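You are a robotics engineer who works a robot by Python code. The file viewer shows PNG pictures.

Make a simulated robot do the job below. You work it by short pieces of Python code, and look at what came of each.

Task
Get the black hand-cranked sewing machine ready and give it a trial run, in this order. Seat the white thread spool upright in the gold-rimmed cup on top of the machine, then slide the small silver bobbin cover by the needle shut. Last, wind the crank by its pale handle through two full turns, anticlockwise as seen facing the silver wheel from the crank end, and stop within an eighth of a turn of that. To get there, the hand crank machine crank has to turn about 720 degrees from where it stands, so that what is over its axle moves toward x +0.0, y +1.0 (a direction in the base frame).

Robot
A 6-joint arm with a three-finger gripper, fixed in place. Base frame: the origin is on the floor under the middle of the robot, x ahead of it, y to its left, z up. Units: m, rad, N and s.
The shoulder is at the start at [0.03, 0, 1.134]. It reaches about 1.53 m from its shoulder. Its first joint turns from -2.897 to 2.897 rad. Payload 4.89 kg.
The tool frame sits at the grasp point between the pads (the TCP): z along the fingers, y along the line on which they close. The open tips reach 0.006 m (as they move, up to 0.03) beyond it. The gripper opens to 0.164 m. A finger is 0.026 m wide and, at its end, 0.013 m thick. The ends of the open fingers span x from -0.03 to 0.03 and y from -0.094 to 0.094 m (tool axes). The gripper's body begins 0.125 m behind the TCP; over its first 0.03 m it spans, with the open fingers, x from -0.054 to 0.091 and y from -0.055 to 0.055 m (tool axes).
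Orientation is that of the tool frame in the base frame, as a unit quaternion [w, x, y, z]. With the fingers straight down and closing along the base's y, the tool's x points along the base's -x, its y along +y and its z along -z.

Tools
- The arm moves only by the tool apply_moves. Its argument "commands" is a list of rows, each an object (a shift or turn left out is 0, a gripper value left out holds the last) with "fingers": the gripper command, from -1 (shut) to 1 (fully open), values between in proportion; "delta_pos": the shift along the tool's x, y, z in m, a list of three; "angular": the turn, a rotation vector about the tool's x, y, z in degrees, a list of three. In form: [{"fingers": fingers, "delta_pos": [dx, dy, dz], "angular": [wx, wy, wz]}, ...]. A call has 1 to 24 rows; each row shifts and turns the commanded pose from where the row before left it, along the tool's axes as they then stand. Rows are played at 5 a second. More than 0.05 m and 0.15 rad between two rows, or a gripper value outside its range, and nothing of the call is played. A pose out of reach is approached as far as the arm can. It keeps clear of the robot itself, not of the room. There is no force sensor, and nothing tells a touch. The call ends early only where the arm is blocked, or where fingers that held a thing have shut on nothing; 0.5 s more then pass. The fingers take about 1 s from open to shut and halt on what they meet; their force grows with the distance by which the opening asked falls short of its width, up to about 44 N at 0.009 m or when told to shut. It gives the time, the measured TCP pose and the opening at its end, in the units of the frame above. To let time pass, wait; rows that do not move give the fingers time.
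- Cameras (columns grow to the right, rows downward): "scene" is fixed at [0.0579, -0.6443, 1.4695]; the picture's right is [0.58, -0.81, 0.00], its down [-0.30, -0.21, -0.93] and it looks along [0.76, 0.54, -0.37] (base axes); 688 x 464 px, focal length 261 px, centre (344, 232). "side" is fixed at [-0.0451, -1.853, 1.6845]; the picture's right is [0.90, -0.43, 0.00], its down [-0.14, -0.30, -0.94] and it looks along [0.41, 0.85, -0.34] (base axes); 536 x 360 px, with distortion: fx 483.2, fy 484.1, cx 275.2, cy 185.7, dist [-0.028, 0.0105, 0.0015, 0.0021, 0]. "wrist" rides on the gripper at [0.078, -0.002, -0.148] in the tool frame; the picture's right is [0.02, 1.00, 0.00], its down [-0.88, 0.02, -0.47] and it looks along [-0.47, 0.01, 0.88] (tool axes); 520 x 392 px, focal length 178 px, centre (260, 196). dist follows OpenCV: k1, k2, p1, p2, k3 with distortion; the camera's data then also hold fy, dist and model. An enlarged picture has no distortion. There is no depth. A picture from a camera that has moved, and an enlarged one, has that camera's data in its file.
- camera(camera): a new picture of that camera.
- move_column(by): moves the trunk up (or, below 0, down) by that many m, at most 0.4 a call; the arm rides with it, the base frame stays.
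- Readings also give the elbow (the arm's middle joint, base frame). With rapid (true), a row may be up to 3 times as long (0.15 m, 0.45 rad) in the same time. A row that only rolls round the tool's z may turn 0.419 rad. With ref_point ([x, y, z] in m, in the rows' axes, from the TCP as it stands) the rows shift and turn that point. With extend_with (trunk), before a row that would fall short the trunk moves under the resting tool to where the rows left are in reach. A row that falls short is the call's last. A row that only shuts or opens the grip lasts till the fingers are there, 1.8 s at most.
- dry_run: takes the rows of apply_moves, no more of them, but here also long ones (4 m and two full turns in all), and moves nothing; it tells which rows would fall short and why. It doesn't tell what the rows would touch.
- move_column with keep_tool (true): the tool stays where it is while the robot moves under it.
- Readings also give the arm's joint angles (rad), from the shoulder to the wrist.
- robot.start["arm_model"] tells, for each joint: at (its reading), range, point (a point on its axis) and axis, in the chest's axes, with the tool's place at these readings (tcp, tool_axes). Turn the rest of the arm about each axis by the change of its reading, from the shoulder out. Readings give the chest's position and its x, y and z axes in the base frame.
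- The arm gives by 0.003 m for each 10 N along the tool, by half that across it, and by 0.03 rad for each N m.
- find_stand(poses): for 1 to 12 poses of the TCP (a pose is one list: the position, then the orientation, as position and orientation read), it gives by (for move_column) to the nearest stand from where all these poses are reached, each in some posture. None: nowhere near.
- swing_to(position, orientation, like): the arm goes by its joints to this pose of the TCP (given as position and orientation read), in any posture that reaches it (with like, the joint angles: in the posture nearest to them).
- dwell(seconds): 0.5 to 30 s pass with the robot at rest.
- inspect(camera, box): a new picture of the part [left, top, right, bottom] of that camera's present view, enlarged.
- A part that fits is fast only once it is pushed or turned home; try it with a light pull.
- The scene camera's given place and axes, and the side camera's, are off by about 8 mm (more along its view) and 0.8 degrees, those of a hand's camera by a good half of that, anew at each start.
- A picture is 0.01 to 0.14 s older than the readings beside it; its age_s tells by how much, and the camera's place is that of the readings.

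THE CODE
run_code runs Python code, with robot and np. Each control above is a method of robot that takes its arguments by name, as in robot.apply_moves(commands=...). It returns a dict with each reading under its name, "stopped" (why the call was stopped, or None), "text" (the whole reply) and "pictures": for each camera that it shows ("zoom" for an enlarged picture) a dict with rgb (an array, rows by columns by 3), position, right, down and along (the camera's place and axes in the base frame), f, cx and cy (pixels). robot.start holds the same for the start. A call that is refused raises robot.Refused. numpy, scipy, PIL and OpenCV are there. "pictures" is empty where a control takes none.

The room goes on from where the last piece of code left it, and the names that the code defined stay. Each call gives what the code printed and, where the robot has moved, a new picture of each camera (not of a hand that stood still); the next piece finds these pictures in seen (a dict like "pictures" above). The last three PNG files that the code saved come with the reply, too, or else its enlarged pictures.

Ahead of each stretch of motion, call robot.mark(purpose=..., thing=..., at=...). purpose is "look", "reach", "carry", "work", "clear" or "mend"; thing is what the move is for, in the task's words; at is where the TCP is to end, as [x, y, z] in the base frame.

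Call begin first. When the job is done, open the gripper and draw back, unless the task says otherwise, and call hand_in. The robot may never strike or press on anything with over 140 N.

Request:
begin()

```text
The code runs in /workdir/runs/start0.
time: 0.0
position: [0.5962, -0.361, 1.4488]
orientation: [0.0, 0.0, 1.0, 0.0]
grip_width: 0.1636
joint angles: [0.567, 0.042, 0.0, 1.534, 0.0, 1.571, -0.567]
elbow: [0.0517, -0.0125, 1.7265]
trunk travel left (down, up): [-0.181, 0.209]
chest position: [-0.0001, -0.0012, 1.1338]
chest axes: [[1.0, -0.0004, 0.0], [0.0004, 1.0, 0.0], [0.0, 0.0, 1.0]]
at 0 s; pictures: scene, wrist, side
```

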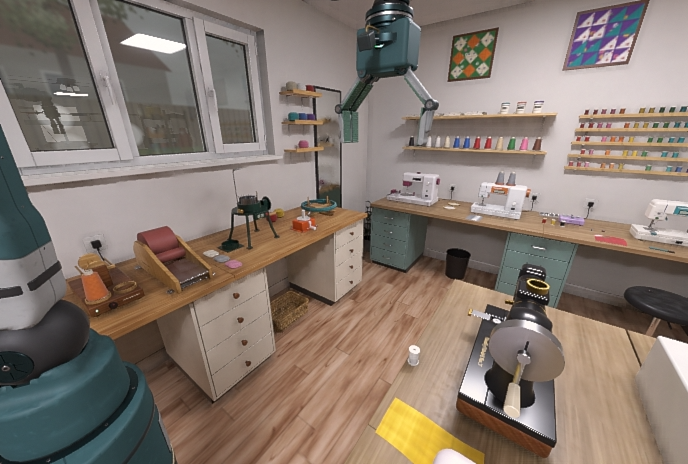

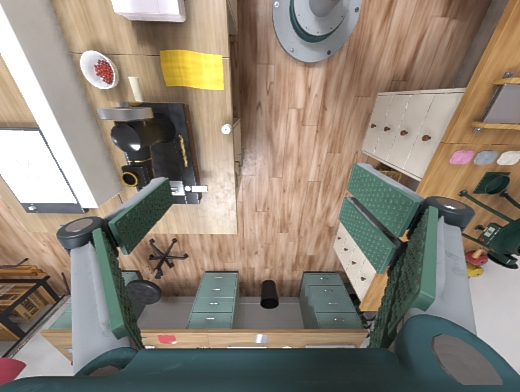

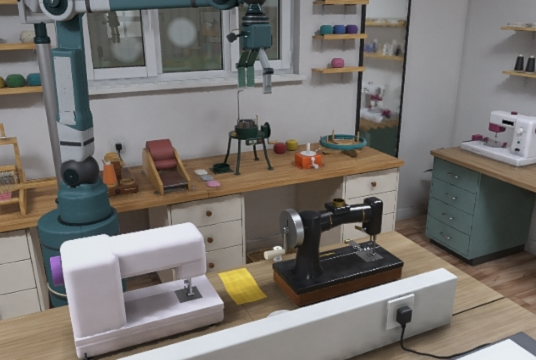

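```python
import pprint
s=robot.start
print(s.keys())
pprint.pprint(s['arm_model'])
for k,p in s['pictures'].items():
    print(k,{a:b for a,b in p.items() if a!='rgb'})
z1=robot.inspect(camera='scene',box=[440,250,600,460])
z2=robot.inspect(camera='wrist',box=[85,70,245,220])
z3=robot.inspect(camera='side',box=[255,185,415,305])
print(z1['text'])
print({a:b for a,b in z1['pictures']['zoom'].items() if a!='rgb'}, z1['pictures']['zoom']['rgb'].shape)
```

```text
dict_keys(['stopped', 'text', 'time', 'position', 'orientation', 'grip_width', 'joint angles', 'elbow', 'trunk travel left (down, up)', 'chest position', 'chest axes', 'pictures', 'arm_model'])
{'at': [0.56706, 0.04171, 0.0, 1.53449, 0.0, 1.5708, -0.56671],
 'axis': [[0.0, 0.0, -1.0],
          [0.0, 0.0, 0.0],
          [0.0, 0.0, 0.0],
          [0.0, 0.0, 0.0],
          [0.8435, -0.5372, 0.0],
          [0.5372, 0.8434, -0.0001],
          [0.0, -0.0001, -1.0]],
 'point': [[0.03, 0.0, -0.178],
           [0.03, 0.0, 0.0],
           [0.0363, -0.004, 0.1777],
           [0.0509, -0.0133, 0.5923],
           [0.5121, -0.3071, 0.6121],
           [0.5964, -0.3608, 0.6121],
           [0.5964, -0.3608, 0.5471]],
 'range': [[-2.86234, 2.86234],
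           [-0.90757, 1.46608],
           [0.0, 0.0],
           [0.48869, 2.9147],
           [-2.86234, 2.86234],
           [-2.00713, 2.00713],
           [-3.00197, 3.00197]],
 'slides': [False, False, False, False, False, False, False],
 'tcp': [0.5964, -0.3608, 0.3151],
 'tool_axes': [[-1.0, 0.0004, 0.0],
               [0.0004, 1.0, -0.0001],
               [0.0, -0.0001, -1.0]]}
scene {'position': array([ 0.0579, -0.6443,  1.4695]), 'right': array([ 0.5813, -0.8137,  0.    ]), 'down': array([-0.2979, -0.2128, -0.9306]), 'along': array([ 0.7572,  0.541 , -0.3661]), 'f': 261.1, 'cx': 344.0, 'cy': 232.0, 'age_s': 0.095}
wrist {'position': array([ 0.52  , -0.3634,  1.5969]), 'right': array([-2.060e-02,  9.998e-01, -3.000e-04]), 'down': array([0.881 , 0.0183, 0.4727]), 'along': array([ 0.4726,  0.0095, -0.8812]), 'f': 178.4, 'cx': 260.0, 'cy': 196.0, 'age_s': 0.087}
side {'position': array([-0.0451, -1.853 ,  1.6845]), 'right': array([ 0.9019, -0.432 ,  0.    ]), 'down': array([-0.145 , -0.3027, -0.942 ]), 'along': array([ 0.4069,  0.8496, -0.3356]), 'f': 483.2, 'cx': 275.2, 'cy': 185.7, 'fy': 484.1, 'dist': array([-0.028 ,  0.0105,  0.0015,  0.0021,  0.    ]), 'model': 'radial', 'age_s': 0.107}
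2.21 times; it has an f, cx and cy of its own
{'position': array([ 0.0579, -0.6443,  1.4695]), 'right': array([ 0.5813, -0.8137,  0.    ]), 'down': array([-0.2979, -0.2128, -0.9306]), 'along': array([ 0.7572,  0.541 , -0.3661]), 'f': 576.9, 'cx': -44.9, 'cy': -39.8, 'age_s': 0.095} (464, 688, 3)
at 0 s; pictures: 002_zoom.png, 003_zoom.png, 004_zoom.png
```

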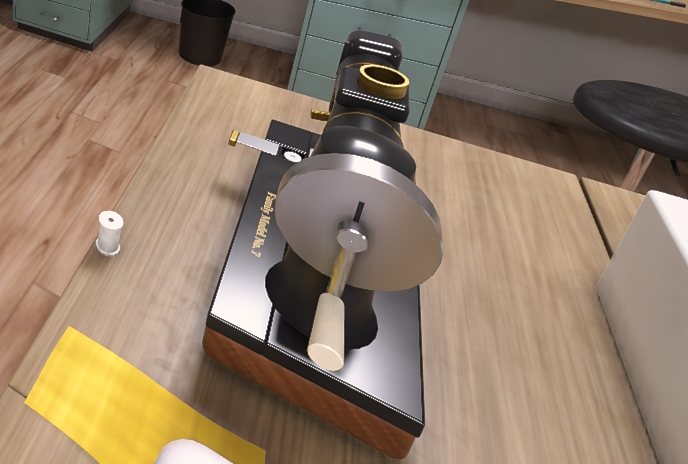

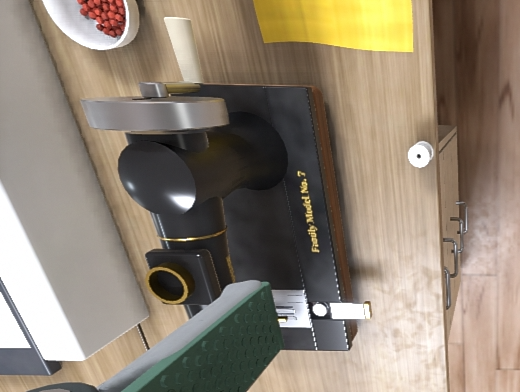

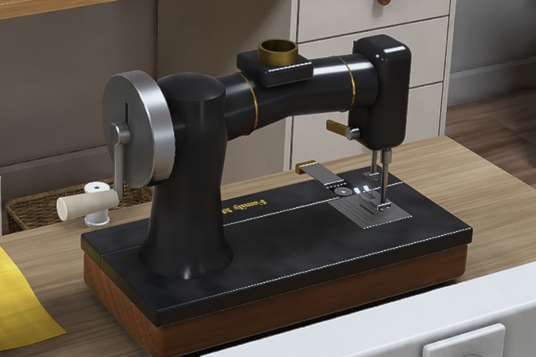

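```python
from PIL import Image, ImageDraw
import cv2
from scipy.spatial.transform import Rotation as Rot
def ray(p,u,v):
    if 'dist' in p and p.get('dist') is not None and np.any(p['dist']):
        K=np.array([[p['f'],0,p['cx']],[0,p.get('fy',p['f']),p['cy']],[0,0,1.]])
        x,y=cv2.undistortPoints(np.array([[[u,v]]],float),K,np.array(p['dist'],float))[0,0]
    else:
        x=(u-p['cx'])/p['f'];y=(v-p['cy'])/p.get('fy',p['f'])
    d=np.array(p['along'])+x*np.array(p['right'])+y*np.array(p['down'])
    return np.array(p['position']),d/np.linalg.norm(d)
def tri(*obs):
    A=np.zeros((3,3));b=np.zeros(3);R=[ray(*o) for o in obs]
    for o,d in R:
        M=np.eye(3)-np.outer(d,d);A+=M;b+=M@o
    X=np.linalg.solve(A,b)
    return X.round(4),[round(float(np.linalg.norm(np.cross(X-o,d))),4) for o,d in R]
def proj(p,X):
    d=np.array(X)-p['position'];z=d@p['along']
    return np.array([p['cx']+p['f']*(d@p['right'])/z,p['cy']+p.get('fy',p['f'])*(d@p['down'])/z])
def onplane(p,u,v,val,ax=2):
    o,d=ray(p,u,v);return (o+d*(val-o[ax])/d[ax]).round(4)
def zoom(c,box):
    return robot.inspect(camera=c,box=box)['pictures']['zoom']
Z={}
Z['s_all']=z1['pictures']['zoom'];Z['w_all']=z2['pictures']['zoom'];Z['d_all']=z3['pictures']['zoom']
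Z['s_spool']=zoom('scene',[380,330,450,380])
Z['w_spool']=zoom('wrist',[200,110,252,150])
Z['d_spool']=zoom('side',[255,225,315,270])
for k in Z: print(k,{a:b for a,b in Z[k].items() if a in('f','cx','cy')})
```

```text
s_all {'f': 576.9, 'cx': -44.9, 'cy': -39.8}
w_all {'f': 466.2, 'cx': 508.3, 'cy': 329.3}
d_all {'f': 1439.1, 'cx': 89.7, 'cy': 2.1}
s_spool {'f': 2423.1, 'cx': -314.9, 'cy': -909.4}
w_spool {'f': 1748.3, 'cx': 593.2, 'cy': 842.8}
d_spool {'f': 3842.0, 'cx': 190.4, 'cy': -311.6}
at 0 s; pictures: 005_zoom.png, 006_zoom.png, 007_zoom.png
```

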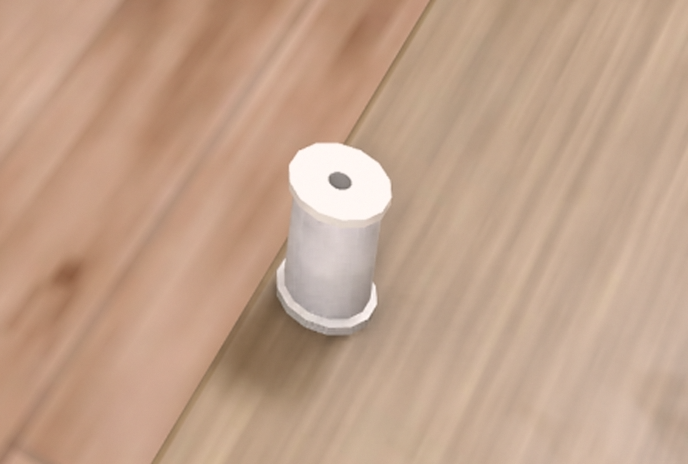

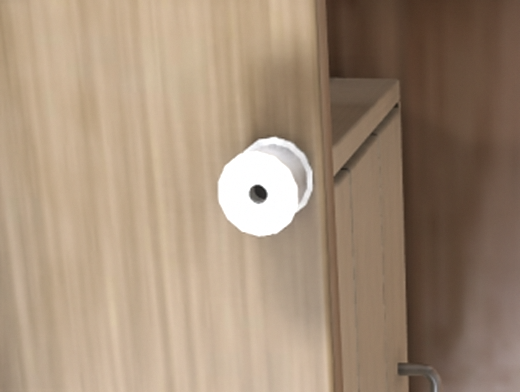

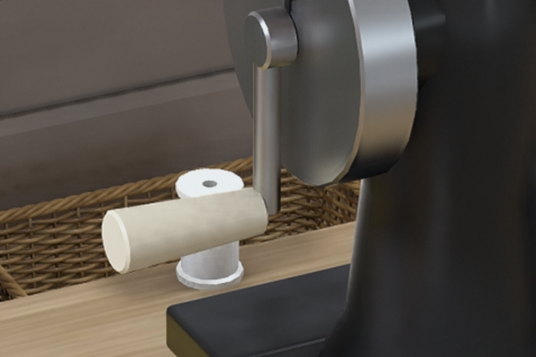

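```python
Z['s_cup']=zoom('scene',[500,260,580,315])
Z['w_cup']=zoom('wrist',[105,155,165,200])
Z['d_cup']=zoom('side',[310,190,370,230])
```

```text
at 0 s; pictures: 008_zoom.png, 009_zoom.png, 010_zoom.png
```

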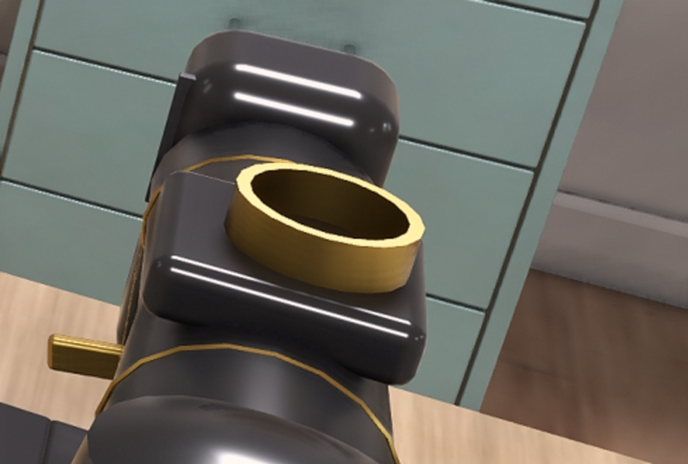

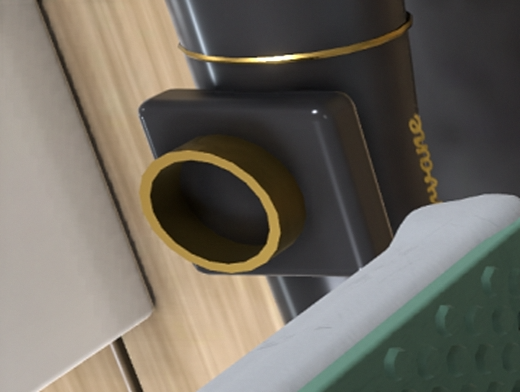

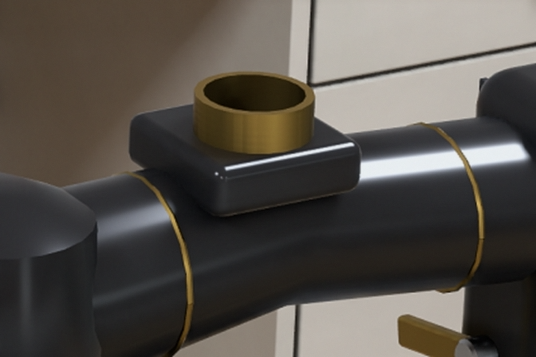

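```python
Z['s_cov']=zoom('scene',[455,295,525,342])
Z['w_cov']=zoom('wrist',[162,168,218,210])
Z['d_cov']=zoom('side',[335,225,395,265])
```

```text
at 0 s; pictures: 011_zoom.png, 012_zoom.png, 013_zoom.png
```

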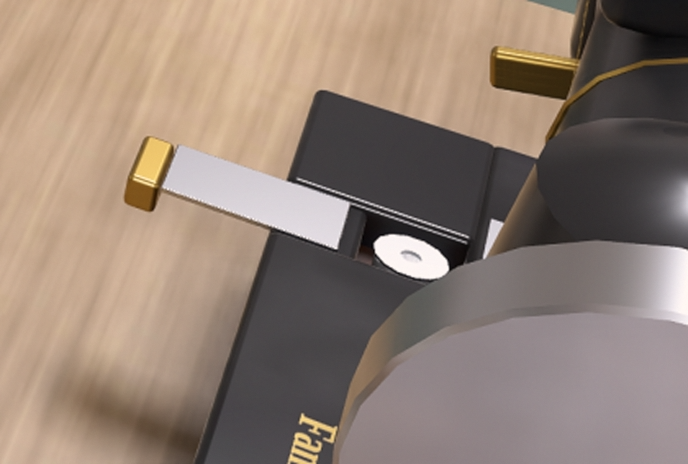

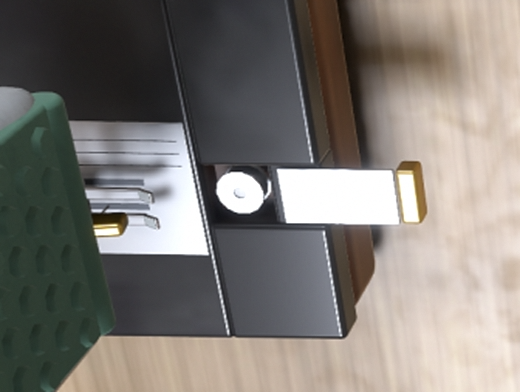

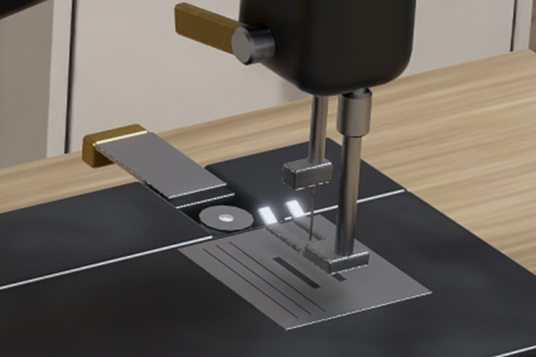

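```python
Z['s_cr']=zoom('scene',[470,312,590,425])
Z['w_cr']=zoom('wrist',[90,70,170,130])
Z['d_cr']=zoom('side',[250,200,330,270])
```

```text
at 0 s; pictures: 014_zoom.png, 015_zoom.png, 016_zoom.png
```

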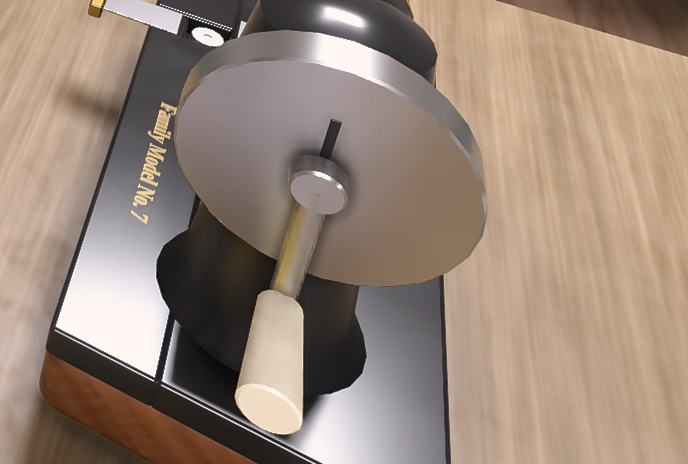

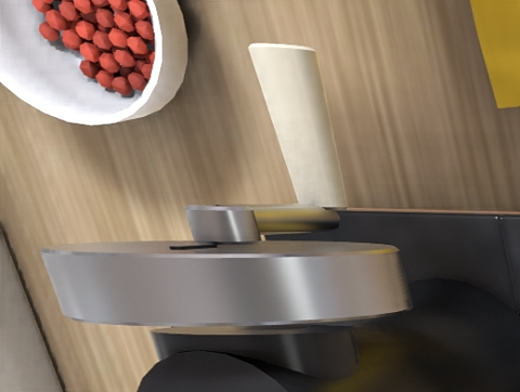

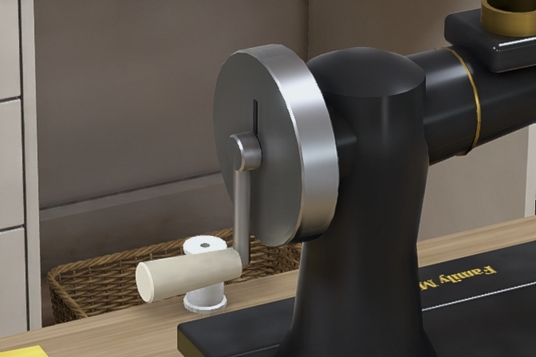

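```python
O={}
O['spool_top']=[('s_spool',340,181),('w_spool',258.5,194),('d_spool',209.5,183.5)]
O['cup_top']=[('s_cup',331,205),('w_cup',210,211),('d_cup',254,92)]
O['bobbin']=[('s_cov',411,256),('w_cov',239.5,191.5),('d_cov',226,217.5)]
O['handle_end']=[('s_cr',268,409),('w_cr',282,46),('d_spool',116,241)]
O['hub']=[('s_cr',318,192),('d_spool',257,38)]
O['cov_in_near']=[('s_cov',337,250),('w_cov',277,169),('d_cov',170,198)]
O['cov_in_far']=[('s_cov',350,203),('w_cov',285,222.5),('d_cov',226,185)]
O['cov_out_near']=[('s_cov',161,188),('w_cov',393,170),('d_cov',95,146)]
O['cov_out_far']=[('s_cov',178,146),('w_cov',400,223),('d_cov',150,133)]
for k,v in O.items():
    print(k,tri(*[(Z[a],u,w) for a,u,w in v]))
    if len(v)==3:
        for i,j in((0,1),(0,2),(1,2)): print('    ',v[i][0],v[j][0],tri(*[(Z[a],u,w) for a,u,w in (v[i],v[j])]))
Z['s_g']=zoom('scene',[300,0,480,160])
Z['d_g']=zoom('side',[205,0,305,105])
Z['d_tab']=zoom('side',[150,180,400,360])
```

```text
spool_top (array([ 0.6174, -0.4848,  0.91  ]), [0.0028, 0.0013, 0.0024])
     s_spool w_spool (array([ 0.6166, -0.4847,  0.9088]), [0.0018, 0.0018])
     s_spool d_spool (array([ 0.6191, -0.4825,  0.9081]), [0.0022, 0.0022])
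     w_spool d_spool (array([ 0.6179, -0.4861,  0.9118]), [0.0009, 0.0009])
cup_top (array([ 0.7137, -0.7086,  1.1522]), [0.0036, 0.0025, 0.0015])
     s_cup w_cup (array([ 0.7132, -0.7087,  1.1516]), [0.003, 0.003])
     s_cup d_cup (array([ 0.7154, -0.7065,  1.1504]), [0.002, 0.002])
     w_cup d_cup (array([ 0.7137, -0.7103,  1.1541]), [0.0, 0.0])
bobbin (array([ 0.8472, -0.653 ,  0.9318]), [0.004, 0.0025, 0.0022])
     s_cov w_cov (array([ 0.8462, -0.6528,  0.9312]), [0.0031, 0.0031])
     s_cov d_cov (array([ 0.8499, -0.6502,  0.9292]), [0.0025, 0.0025])
     w_cov d_cov (array([ 0.8471, -0.6549,  0.9342]), [0.0005, 0.0005])
handle_end (array([ 0.4726, -0.704 ,  1.0205]), [0.0031, 0.0024, 0.0021])
     s_cr w_cr (array([ 0.4708, -0.7029,  1.0224]), [0.0023, 0.0023])
     s_cr d_spool (array([ 0.4751, -0.7015,  1.0176]), [0.0012, 0.0012])
     w_cr d_spool (array([ 0.4725, -0.7065,  1.0214]), [0.0011, 0.0011])
hub (array([ 0.5328, -0.7014,  1.0877]), [0.0014, 0.0014])
cov_in_near (array([ 0.8347, -0.6338,  0.9337]), [0.0041, 0.0024, 0.0024])
     s_cov w_cov (array([ 0.8342, -0.6339,  0.9323]), [0.0031, 0.0031])
     s_cov d_cov (array([ 0.8371, -0.6311,  0.9313]), [0.0027, 0.0027])
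     w_cov d_cov (array([ 0.8347, -0.6356,  0.9363]), [0.0005, 0.0005])
cov_in_far (array([ 0.8607, -0.634 ,  0.9341]), [0.0041, 0.0028, 0.002])
     s_cov w_cov (array([ 0.8601, -0.634 ,  0.9331]), [0.0034, 0.0034])
     s_cov d_cov (array([ 0.8632, -0.631 ,  0.9314]), [0.0024, 0.0024])
     w_cov d_cov (array([ 0.8606, -0.636 ,  0.9365]), [0.0001, 0.0001])
cov_out_near (array([ 0.8343, -0.5832,  0.9334]), [0.0037, 0.0021, 0.0023])
     s_cov w_cov (array([ 0.8341, -0.5833,  0.9319]), [0.0027, 0.0027])
     s_cov d_cov (array([ 0.8365, -0.5807,  0.9313]), [0.0025, 0.0025])
     w_cov d_cov (array([ 0.8344, -0.5848,  0.9358]), [0.0005, 0.0005])
cov_out_far (array([ 0.8602, -0.5833,  0.9335]), [0.0038, 0.0022, 0.0022])
     s_cov w_cov (array([ 0.8604, -0.5835,  0.9315]), [0.0029, 0.0029])
     s_cov d_cov (array([ 0.8622, -0.5808,  0.9315]), [0.0026, 0.0026])
     w_cov d_cov (array([ 0.8602, -0.5849,  0.9361]), [0.0003, 0.0003])
at 0 s; pictures: 017_zoom.png, 018_zoom.png, 019_zoom.png
```

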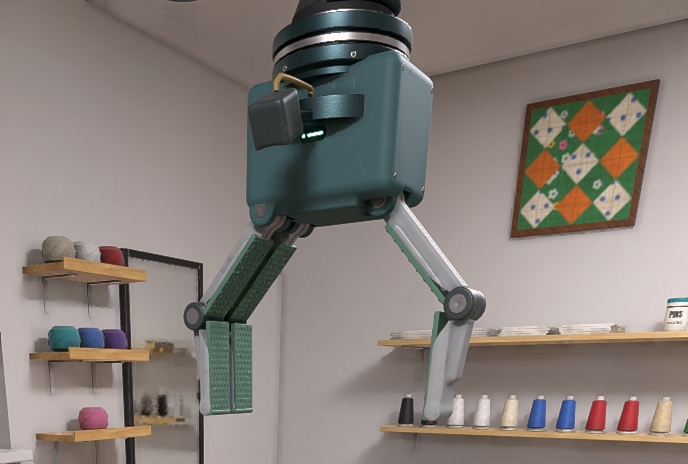

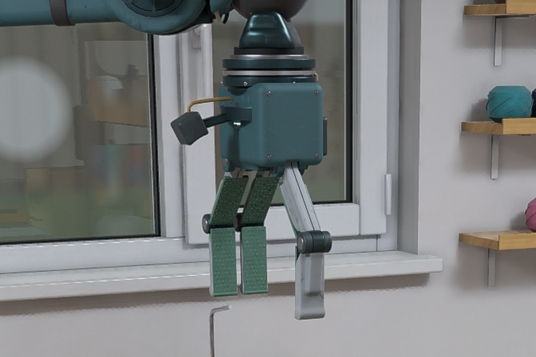

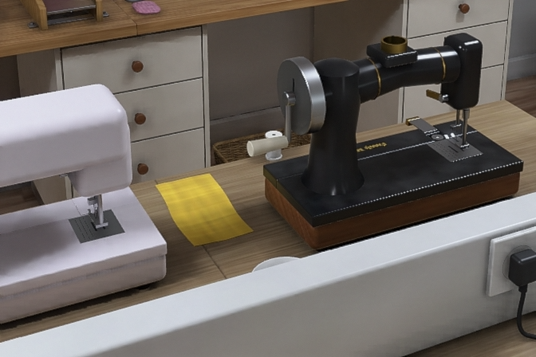

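```python
def circ_from(p,pts,val,ax=2):
    P=np.array([onplane(p,u,v,val,ax) for u,v in pts]);idx=[i for i in range(3) if i!=ax];Q=P[:,idx]
    A=np.c_[2*Q,np.ones(len(Q))];s=np.linalg.lstsq(A,(Q**2).sum(1),rcond=None)[0]
    r=np.sqrt(s[2]+s[0]**2+s[1]**2);return s[:2].round(4),round(r,4),(np.linalg.norm(Q-s[:2],axis=1)-r).round(4)
print('spool top',circ_from(Z['w_spool'],[(218,192),(260,236),(299,196),(256,150)],0.91))
print('spool top s',circ_from(Z['s_spool'],[(289,172),(330,143),(392,188),(350,221)],0.91))
print('cup in',circ_from(Z['w_cup'],[(151,192),(190,161),(269,228),(232,262)],1.152))
print('cup out',circ_from(Z['w_cup'],[(139,190),(188,150),(281,230),(234,273)],1.152))
print('cup in s',circ_from(Z['s_cup'],[(251,184),(300,169),(410,224),(370,240)],1.152))
# heights from side view
for n,k,uv,y in [('spool bottom near edge','d_spool',(210,290),-0.4861-0.0145),('cup rim near','d_cup',(256,113),-0.7103-0.019),('cup base near','d_cup',(256,154),-0.7103-0.019)]:
    print(n,onplane(Z[k],*uv,y,1))
print('lever tip',tri((Z['s_cov'],494,48),(Z['d_cov'],178,5)),tri((Z['w_cov'],126,218),(Z['d_cov'],178,5)))
print('base far corner',tri((Z['s_cov'],318,91),(Z['w_cov'],343,337)))
print('base near corner',tri((Z['s_cr'],55,328),(Z['d_cr'],178,324),(Z['w_all'],308,87)))
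print('slot end',onplane(Z['w_cov'],197,164,0.9337),onplane(Z['w_cov'],210,228,0.9337),'cover in',onplane(Z['w_cov'],277,169,0.9337),'edge',onplane(Z['w_cov'],316,164,0.9337), 'plate edge',onplane(Z['w_cov'],200,215,0.9337))
print('tab',onplane(Z['w_cov'],412,165,0.936),onplane(Z['w_cov'],419,222,0.936))
print('head top', tri((Z['s_cup'],295,55),(Z['d_all'],380,40)))
S0=robot.start['pictures']
Z['w_top']=zoom('wrist',[0,0,260,196])
Z['s_bot']=zoom('scene',[360,300,688,464])
Z['d_white']=zoom('side',[40,190,300,360])
```

```text
spool top (array([ 0.6171, -0.4861]), np.float64(0.0151), array([-0.0001,  0.0001, -0.0001,  0.0001]))
spool top s (array([ 0.6141, -0.4838]), np.float64(0.0147), array([ 0.0001, -0.0001,  0.0001, -0.0001]))
cup in (array([ 0.7152, -0.7121]), np.float64(0.0172), array([ 0.0002, -0.0002,  0.0002, -0.0002]))
cup out (array([ 0.7153, -0.712 ]), np.float64(0.0208), array([ 0.0001, -0.0001,  0.0001, -0.0001]))
cup in s (array([ 0.7083, -0.7057]), np.float64(0.017), array([ 0., -0.,  0., -0.]))
spool bottom near edge [ 0.6122 -0.5006  0.8678]
cup rim near [ 0.7022 -0.7293  1.1552]
cup base near [ 0.703  -0.7293  1.1404]
lever tip (array([ 0.8179, -0.6564,  1.027 ]), [0.0017, 0.0017]) (array([ 0.8142, -0.6595,  1.0294]), [0.0022, 0.0022])
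base far corner (array([ 0.92  , -0.6166,  0.9317]), [0.0038, 0.0038])
base near corner (array([ 0.5351, -0.616 ,  0.9343]), [0.0011, 0.0021, 0.0012])
slot end [ 0.8337 -0.6713  0.9337] [ 0.8654 -0.6712  0.9337] cover in [ 0.8354 -0.6364  0.9337] edge [ 0.8326 -0.6189  0.9337] plate edge [ 0.8589 -0.6745  0.9337]
tab [ 0.8312 -0.5759  0.936 ] [ 0.8592 -0.5762  0.936 ]
head top (array([ 0.849 , -0.6994,  1.132 ]), [0.0015, 0.0015])
at 0 s; pictures: 020_zoom.png, 021_zoom.png, 022_zoom.png
```

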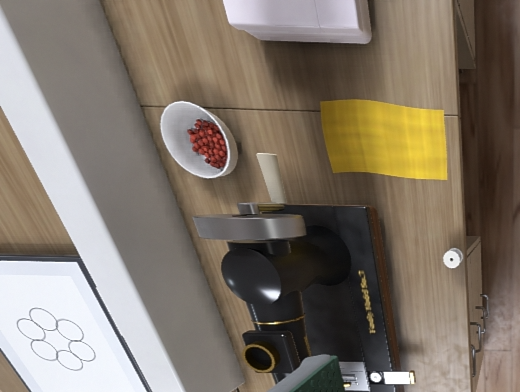

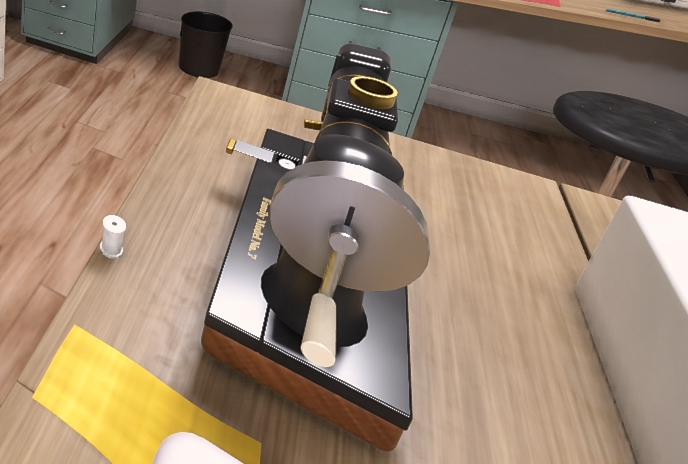

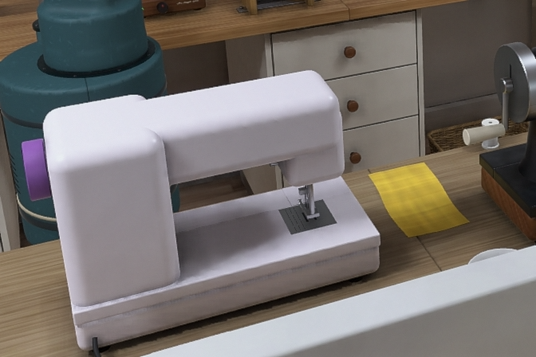

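```python
print('white head',tri((Z['s_bot'],180,437),(Z['d_white'],305,72)))
print('partition top corner',tri((Z['s_bot'],628,197),(S0['side'],443,269)))
def q2R(q): return Rot.from_quat([q[1],q[2],q[3],q[0]])
def R2q(R):
    x,y,z,w=R.as_quat();return [float(w),float(x),float(y),float(z)]
def g(w): return float(np.clip(2*w/0.164-1,-1,1))
cur={'p':np.array(s['position'],float),'R':q2R(s['orientation'])}
Rdown=q2R([0,0,1,0])
def rows_from(poses,p0=None,R0=None):
    p=cur['p'] if p0 is None else p0;R=cur['R'] if R0 is None else R0;rows=[]
    for P,Q,f in poses:
        r={'delta_pos':[float(a) for a in R.inv().apply(np.array(P)-p)],'angular':[float(a) for a in (R.inv()*Q).as_rotvec(degrees=True)]}
        if f is not None: r['fingers']=float(f)
        rows.append(r);p=np.array(P,float);R=Q
    return rows
def show(r): print({k:v for k,v in r.items() if k not in('text','pictures','chest axes')})
LOG=[]
def play(poses,**kw):
    r=robot.apply_moves(commands=rows_from(poses),**kw)
    cur['p']=np.array(poses[-1][0],float);cur['R']=poses[-1][1]
    show(r);print('pos err',(np.array(r['position'])-cur['p']).round(4),'rot err deg',(q2R(r['orientation'])*cur['R'].inv()).as_rotvec(degrees=True).round(2))
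    if r['stopped']: print(r['text'])
    LOG.append(r);return r
def ease(n,ramp=2):
    v=np.array([min(1,(i+1)/(ramp+1),(n-i)/(ramp+1)) for i in range(n)]);return np.cumsum(v)/v.sum()
from math import comb
def bez(ctrl,R1=None,f=None,step=0.045,astep=0.13,ramp=2,p0=None,R0=None,rspan=(0,1),nmin=1):
    p0=cur['p'] if p0 is None else p0;R0=cur['R'] if R0 is None else R0;R1=R0 if R1 is None else R1
    C=np.array([p0]+list(ctrl),float);m=len(C)-1;t=np.linspace(0,1,400)
    B=sum(comb(m,i)*np.outer(t**i*(1-t)**(m-i),C[i]) for i in range(m+1))
    L=np.r_[0,np.cumsum(np.linalg.norm(np.diff(B,axis=0),axis=1))];w=(R0.inv()*R1).as_rotvec()
    n=nmin
    while True:
        e=ease(n,ramp);er=np.clip((e-rspan[0])/(rspan[1]-rspan[0]),0,1)
        if np.diff(np.r_[0,e]).max()*L[-1]<=step and np.diff(np.r_[0,er]).max()*np.linalg.norm(w)<=astep:break
        n+=1
    return [(np.array([np.interp(a*L[-1],L,B[:,k]) for k in range(3)]),R0*Rot.from_rotvec(w*b),f(a) if callable(f) else f) for a,b in zip(e,er)]
P=bez([[0.617,-0.485,1.2],[0.617,-0.485,0.975]],f=lambda a:g(0.164+(0.06-0.164)*min(1,a*1.3)))
print(len(P));d=robot.dry_run(commands=rows_from(P));print(d)
def tilt(ax,deg): return Rot.from_rotvec(np.array(ax,float)*np.radians(deg))*Rdown
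poses=[[0.617,-0.485,0.915]+R2q(Rdown),[0.714,-0.709,1.23]+R2q(Rdown),[0.847,-0.58,0.955]+R2q(tilt([1,0,0],-25))]
for a in (0,90,180,270):
    poses.append([0.485,-0.70+0.068*np.sin(np.radians(a)),1.095-0.068*np.cos(np.radians(a))]+R2q(tilt([0,1,0],-35)))
print(tilt([0,1,0],-35).apply([0,0,1]),tilt([1,0,0],-25).apply([0,0,1]))
print(robot.find_stand(poses=poses))
```

```text
white head (array([ 0.2687, -0.6313,  1.1344]), [0.003, 0.003])
partition top corner (array([ 0.8982, -0.9745,  1.0075]), [0.0014, 0.0014])
13
{'stopped': None, 'text': 'every row is in reach', 'every row is in reach': '', 'pictures': {}}
[ 0.57357644  0.         -0.81915204] [ 0.         -0.42261826 -0.90630779]
{'stopped': None, 'text': 'by: 0.1', 'by': 0.1, 'pictures': {}}
at 0 s; pictures: scene, wrist, side
```

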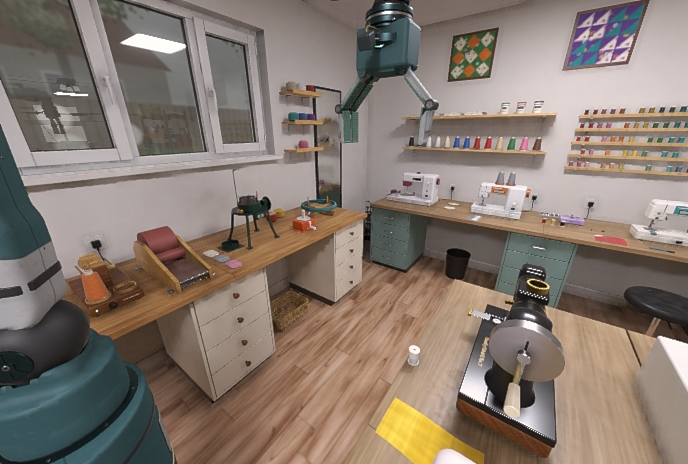

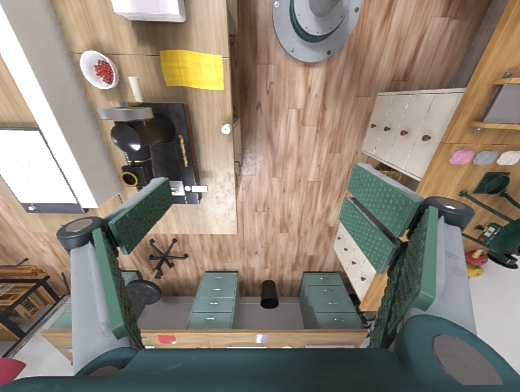

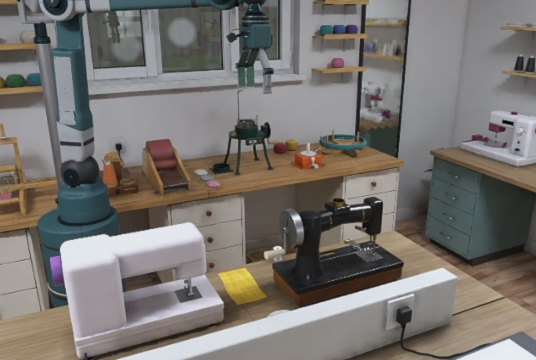

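```python
for p in poses: print(np.round(p,3),robot.find_stand(poses=[p])['text'])
AM=s['arm_model'];AX=np.array(AM['axis'],float);AX[1]=AX[3]=AX[5];PT=np.array(AM['point']);Q0=np.array(AM['at']);RG=np.array(AM['range'])
def fk(q,chest=np.array([0,-0.0012,1.1338])):
    pts=np.vstack([PT,AM['tcp']]);ax=AX.copy();T=np.array(AM['tool_axes']).T
    for i in range(7):
        if i==2: continue
        R=Rot.from_rotvec(ax[i]/np.linalg.norm(ax[i])*(q[i]-Q0[i])).as_matrix();o=pts[i].copy()
        pts[i+1:]=(pts[i+1:]-o)@R.T+o;ax[i+1:]=ax[i+1:]@R.T;T=R@T
    return pts+chest,Rot.from_matrix(T)
from scipy.optimize import least_squares
def ik(p,R,q0,chest=np.array([0,-0.0012,1.1338])):
    def f(q):
        pts,T=fk(q,chest);return np.r_[pts[-1]-p,0.3*(T*R.inv()).as_rotvec(),q[2]]
    r=least_squares(f,q0);return r.x,r.cost
q=Q0
for p in poses:
    q,c=ik(np.array(p[:3]),q2R(p[3:]),q);pts,_=fk(q);print(q.round(2),round(c,6),'elbow',pts[3].round(2),'wrist',pts[5].round(2))
```

```text
[ 0.617 -0.485  0.915  0.     0.     1.     0.   ] by: 0.0
[ 0.714 -0.709  1.23   0.     0.     1.     0.   ] by: 0.2
[ 0.847 -0.58   0.955  0.     0.     0.976 -0.216] by: 0.0
[ 0.485 -0.7    1.027  0.301  0.     0.954  0.   ] by: 0.0
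[ 0.485 -0.632  1.095  0.301  0.     0.954  0.   ] by: 0.0
[ 0.485 -0.7    1.163  0.301  0.     0.954  0.   ] by: 0.0
[ 0.485 -0.768  1.095  0.301  0.     0.954  0.   ] by: 0.0
[ 0.69  0.5   0.    1.85  0.    0.79 -0.69] 0.0 elbow [ 0.25 -0.18  1.65] wrist [ 0.62 -0.49  1.21]
[ 0.8   0.62 -0.    1.13  0.    1.4  -0.8 ] 0.0 elbow [ 0.27 -0.25  1.62] wrist [ 0.71 -0.71  1.53]
[ 0.51  0.72 -0.    1.46 -0.53  0.81 -0.16] 0.0 elbow [ 0.37 -0.19  1.58] wrist [ 0.85 -0.45  1.22]
[ 1.18  0.43 -0.    1.85  0.83  0.8  -1.76] 0.0 elbow [ 0.12 -0.23  1.67] wrist [ 0.31 -0.7   1.27]
[ 1.15  0.27 -0.    1.94  0.79  0.83 -1.66] 0.0 elbow [ 0.1  -0.15  1.7 ] wrist [ 0.31 -0.63  1.34]
[ 1.18  0.3   0.    1.77  0.71  0.95 -1.58] 0.0 elbow [ 0.1  -0.17  1.7 ] wrist [ 0.31 -0.7   1.41]
[ 1.22  0.45 -0.    1.68  0.74  0.92 -1.65] 0.0 elbow [ 0.12 -0.25  1.67] wrist [ 0.31 -0.77  1.34]
at 0 s; pictures: scene, wrist, side
```

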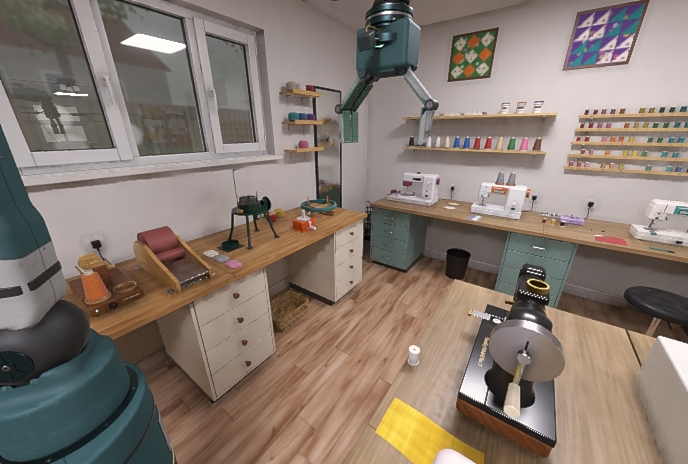

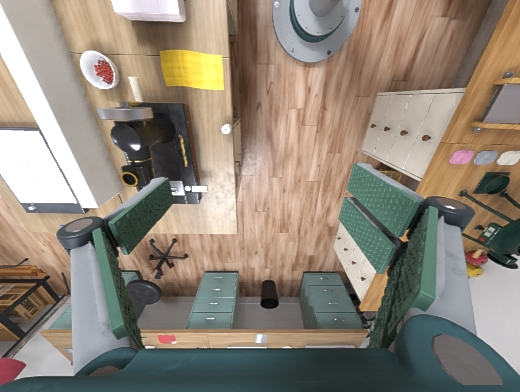

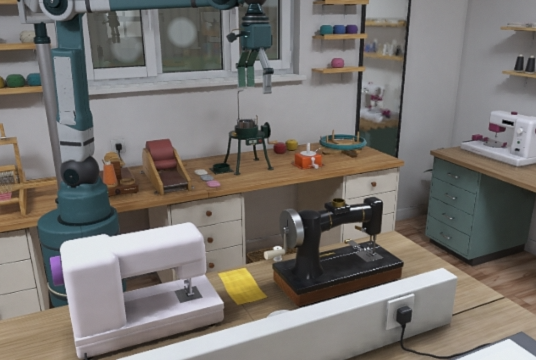

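```python
for zt in (1.25,1.23,1.20):
    PP=[([0.617,-0.485,0.915],Rdown,None),([0.617,-0.485,1.2],Rdown,None),([0.714,-0.709,zt],Rdown,None),([0.714,-0.709,1.185],Rdown,None)]
    print(zt,robot.dry_run(commands=rows_from(PP))['text'])
for z in (1.18,1.2,1.23,1.26,1.3): print(z,robot.find_stand(poses=[[0.714,-0.709,z]+R2q(Rdown)])['text'])
```

```text
1.25 every row is in reach
1.23 every row is in reach
1.2 every row is in reach
1.18 by: 0.2
1.2 by: 0.2
1.23 by: 0.2
1.26 by: 0.2
1.3 by: 0.2
at 0 s; pictures: scene, wrist, side
```

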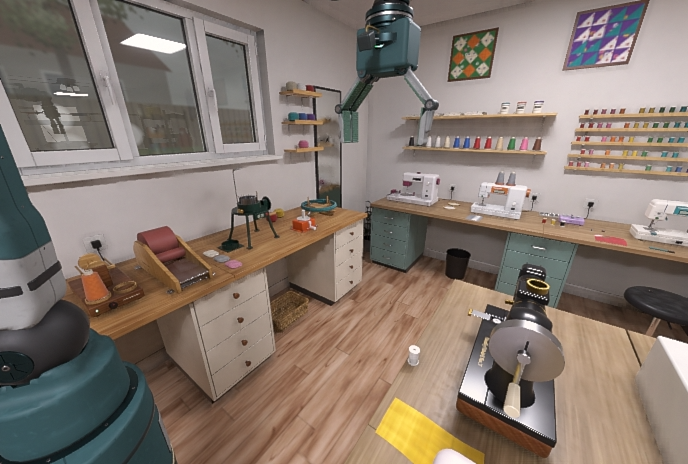

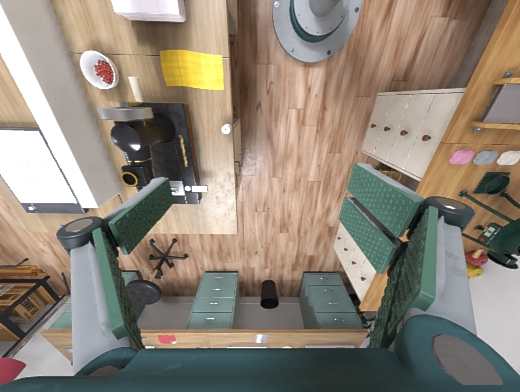

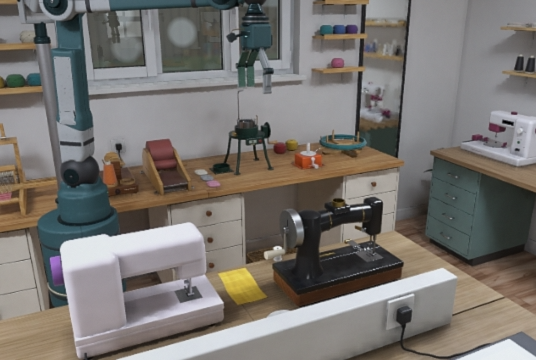

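```python
robot.mark(purpose='reach',thing='white thread spool',at=[0.617,-0.485,0.917])
r=play(P)
r1=r
print(r['pictures'].keys())
```

```text
{'stopped': None, 'time': 3.1, 'position': [0.6171, -0.4837, 0.9768], 'orientation': [0.003, -0.001, 1.0, -0.001], 'grip_width': 0.0599, 'joint angles': [0.689, 0.478, 0.0, 2.356, 0.002, 1.566, -0.691], 'elbow': [0.2402, -0.1723, 1.6608], "joints allow a turn about the tool's z of": [3.665, -2.269], 'trunk travel left (down, up)': [-0.181, 0.209], 'chest position': [-0.0001, -0.0011, 1.1338]}
pos err [0.0001 0.0013 0.0018] rot err deg [-0.11 -0.34  0.11]
dict_keys([])
at 3 s; pictures: scene, wrist, side
```

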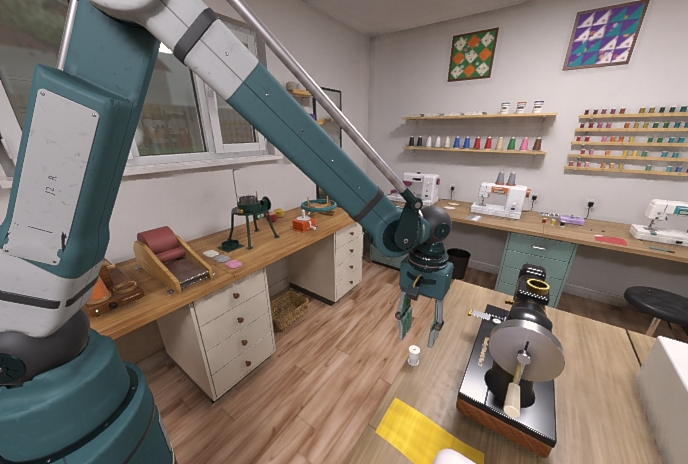

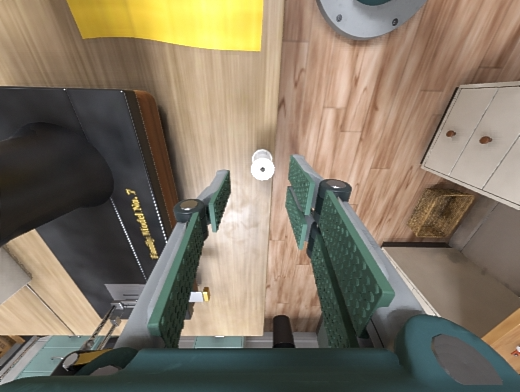

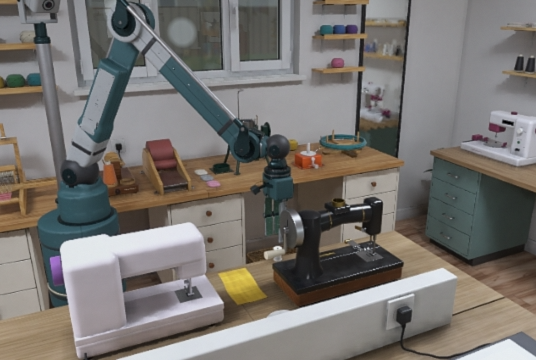

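```python
S1=dict(seen)
Z['w1']=zoom('wrist',[205,135,325,225])
Z['s1']=zoom('scene',[375,295,465,372])
Z['d1']=zoom('side',[240,205,310,268])
for k in('w1','s1','d1'):print(k,{a:b for a,b in Z[k].items() if a!='rgb'})
```

```text
w1 {'position': array([ 0.5392, -0.4863,  1.1231]), 'right': array([-0.0255,  0.9997, -0.0024]), 'down': array([0.8785, 0.0236, 0.4772]), 'along': array([ 0.4771,  0.0101, -0.8788]), 'f': 773.1, 'cx': 238.3, 'cy': 265.3, 'age_s': 0.114}
s1 {'position': array([ 0.0579, -0.6443,  1.4695]), 'right': array([ 0.5813, -0.8137,  0.    ]), 'down': array([-0.2979, -0.2128, -0.9306]), 'along': array([ 0.7572,  0.541 , -0.3661]), 'f': 1573.5, 'cx': -114.0, 'cy': -379.6, 'age_s': 0.089}
d1 {'position': array([-0.0451, -1.853 ,  1.6845]), 'right': array([ 0.9019, -0.432 ,  0.    ]), 'down': array([-0.145 , -0.3027, -0.942 ]), 'along': array([ 0.4069,  0.8496, -0.3356]), 'f': 2744.3, 'cx': 269.3, 'cy': -109.5, 'age_s': 0.101}
at 3 s; pictures: 045_zoom.png, 046_zoom.png, 047_zoom.png
```

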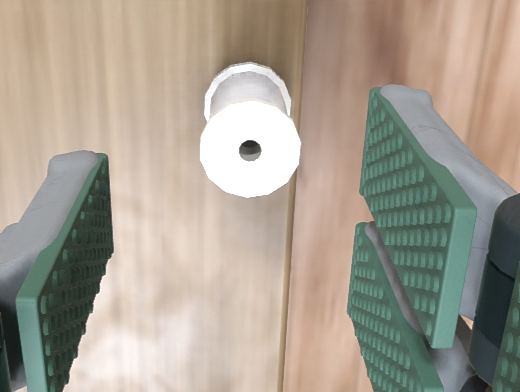

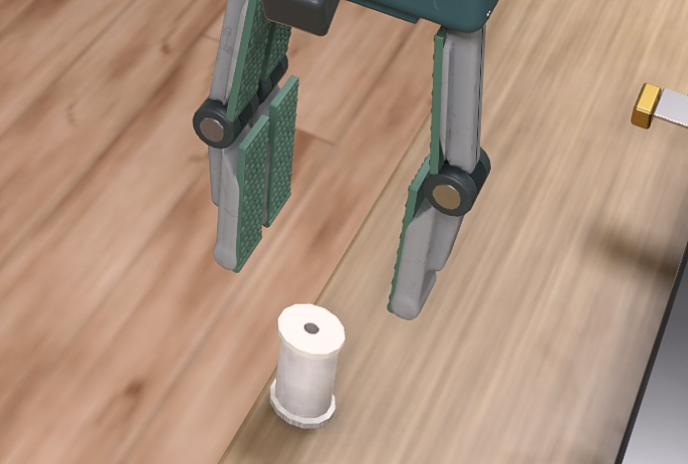

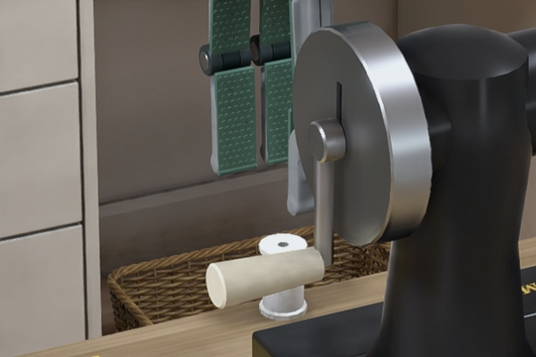

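```python
Z['w0']=S0['wrist']
POSE={0:s,1:r1}
FP=[ # pose id, tool x, side, zoomkey,u,v
(1,0.03,1,'w1',371,88),(1,0.03,1,'s1',238,272),(1,0.03,1,'d1',219,175),
(1,0.004,1,'w1',360,192),(1,0.004,1,'s1',262,237),(1,0.004,1,'d1',257,168),
(1,-0.004,1,'w1',356,223),(1,-0.004,1,'s1',269,227),(1,-0.004,1,'d1',267,165),
(1,-0.03,1,'w1',347,314),(1,-0.03,1,'s1',291,193),
(1,0.013,-1,'w1',107,154),(1,0.013,-1,'s1',388,309),(1,-0.013,-1,'w1',114,252),
(0,0.03,1,'s_g',210,415),(0,0.03,1,'d_g',214,296),(0,0.004,1,'s_g',231,413),(0,0.004,1,'d_g',238,294),
(0,-0.03,1,'s_g',253,412),(0,-0.03,1,'d_g',268,292),(0,0.013,-1,'s_g',422,420),(0,0.03,1,'w0',351,163),(0,0.013,-1,'w0',168,178)]
O['spool_top']+=[('w1',250,150.5)]
def corr(p,c,kind):
    B=np.array([p['right'],p['down'],p['along']]).T
    B2=B@Rot.from_rotvec(c[3:]).as_matrix();q=dict(p)
    q['position']=np.array(p['position'])+B@c[:3];q['right'],q['down'],q['along']=B2.T;return q
CAL={k:np.zeros(6) for k in 'swd'}
def C(k): return corr(Z[k],CAL[k[0]],k[0])
def BA(verbose=True):
    names=list(O);ids=sorted(POSE)
    x0=np.r_[np.zeros(18),[0.006 if i==0 else 0.028 for i in ids],np.zeros(6*len(ids)),np.concatenate([tri(*[(Z[a],u,w) for a,u,w in O[n]])[0] for n in names])]
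    n=len(ids)
    def camof(k,cal,dp):
        p=corr(Z[k],cal[k[0]],k[0])
        if k[0]=='w':
            i=min(ids,key=lambda i:np.linalg.norm(np.array(POSE[i]['position'])+q2R(POSE[i]['orientation']).apply([0.078,-0.002,-0.148])-Z[k]['position']))
            d=dp[ids.index(i)];R=Rot.from_rotvec(d[3:]);t=np.array(POSE[i]['position'])
            p['position']=t+d[:3]+R.apply(p['position']-t)
            for a in('right','down','along'):p[a]=R.apply(p[a])
        return p
    def res(x,det=False):
        cal={k:x[6*i:6*i+6] for i,k in enumerate('swd')};e=x[18:18+n];dp=x[18+n:18+7*n].reshape(n,6);X=x[18+7*n:].reshape(-1,3);r=[];D=[]
        for k in 'swd':
            m=0.55 if k=='w' else 1
            r+=list(cal[k]/(m*np.array([.004,.004,.007,.008,.008,.008])))
        r+=list((dp/np.array([.0005]*3+[.002]*3)).ravel());r.append((e[0]-0.006)/0.001)
        cams={}
        def ob(k,P,u,v,nm):
            if k not in cams:cams[k]=camof(k,cal,dp)
            p=cams[k];z=(P-p['position'])@p['along'];sg=np.hypot(1.0,0.0004*p['f']/z);d=(proj(p,P)-[u,v]);r.extend(d/sg);D.append((nm,k,(d/sg).round(1)))
        for i,tx,sd,k,u,v in FP:
            d=dp[ids.index(i)];ps=POSE[i]
            P=np.array(ps['position'])+d[:3]+(Rot.from_rotvec(d[3:])*q2R(ps['orientation'])).apply([tx,sd*ps['grip_width']/2,e[ids.index(i)]]);ob(k,P,u,v,(i,tx,sd))
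        for nm,P in zip(names,X):
            for k,u,v in O[nm]: ob(k,P,u,v,nm)
        return (cal,e,dp,X,D) if det else np.array(r)
    sol=least_squares(res,x0,x_scale=0.003,loss='soft_l1',f_scale=2);cal,e,dp,X,D=res(sol.x,True);CAL.update(cal)
    sd=np.sqrt(np.diag(np.linalg.inv(sol.jac.T@sol.jac)))[18+7*n:].reshape(-1,3)
    if verbose:
        print('cost',sol.cost,'ext',e.round(4));print({k:v.round(4) for k,v in cal.items()});print(dp.round(4))
        for nm,P,q in zip(names,X,sd):print(nm,P.round(4),q.round(4))
        print([d for d in D if np.abs(d[2]).max()>2])
    return dict(zip(names,X))
X=BA()
print('spool bottom',onplane(C('d_spool'),210,290,X['spool_top'][1]-0.0135,1),onplane(C('s_spool'),322,334,X['spool_top'][0]-0.0145,0),onplane(C('w1'),247,62,X['spool_top'][0]-0.015,0))
```

```text
cost 16.99796319292445 ext [0.0058 0.0286]
{'s': array([-0.0025,  0.0002, -0.0023,  0.0027, -0.0009,  0.0005]), 'w': array([ 0.0004, -0.0007,  0.003 , -0.0004,  0.0077,  0.0031]), 'd': array([-0.0011, -0.0007,  0.0017, -0.0022, -0.0011,  0.0011])}
[[ 0.      0.     -0.0002  0.0011  0.0001  0.0005]
 [ 0.     -0.0001  0.0002 -0.     -0.0001  0.0002]]
spool_top [ 0.6185 -0.4793  0.9052] [0.0007 0.0007 0.0016]
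cup_top [ 0.7144 -0.7049  1.149 ] [0.0009 0.0008 0.0014]
bobbin [ 0.8487 -0.6481  0.9274] [0.0011 0.001  0.0017]
handle_end [ 0.4734 -0.7     1.0159] [0.0009 0.0008 0.0015]
hub [ 0.5314 -0.6999  1.0861] [0.001  0.0009 0.0014]
cov_in_near [ 0.8362 -0.629   0.9294] [0.0011 0.001  0.0017]
cov_in_far [ 0.8622 -0.629   0.9297] [0.0011 0.001  0.0017]
cov_out_near [ 0.8358 -0.5783  0.9292] [0.0011 0.0009 0.0017]
cov_out_far [ 0.8617 -0.5783  0.9294] [0.0011 0.001  0.0017]
[((0, 0.03, 1), 'w0', array([ 2.2, -1.4]))]
spool bottom [ 0.6124 -0.4928  0.8607] [ 0.604  -0.484   0.8603] [ 0.6035 -0.4798  0.8609]
at 3 s; pictures: none, as the robot has not moved
```

```python
robot.mark(purpose='reach',thing='white thread spool',at=[0.6185,-0.480,0.911])
P=bez([[0.6183,-0.480,0.95],[0.6183,-0.480,0.9105]],f=g(0.06),step=0.025)
r=play(P);r2=r
Z['w2']=zoom('wrist',[205,135,325,225])
Z['s2']=zoom('scene',[375,310,465,385])
```

```text
{'stopped': None, 'time': 4.3, 'position': [0.6187, -0.4798, 0.9109], 'orientation': [0.003, -0.001, 1.0, -0.001], 'grip_width': 0.0599, 'joint angles': [0.684, 0.562, 0.0, 2.466, 0.002, 1.566, -0.686], 'elbow': [0.2769, -0.1986, 1.6346], "joints allow a turn about the tool's z of": [3.665, -2.269], 'trunk travel left (down, up)': [-0.181, 0.209], 'chest position': [-0.0002, -0.0011, 1.1338]}
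pos err [0.0004 0.0002 0.0004] rot err deg [-0.11 -0.34  0.11]
at 4 s; pictures: scene, wrist, side, 049_zoom.png, 050_zoom.png
```

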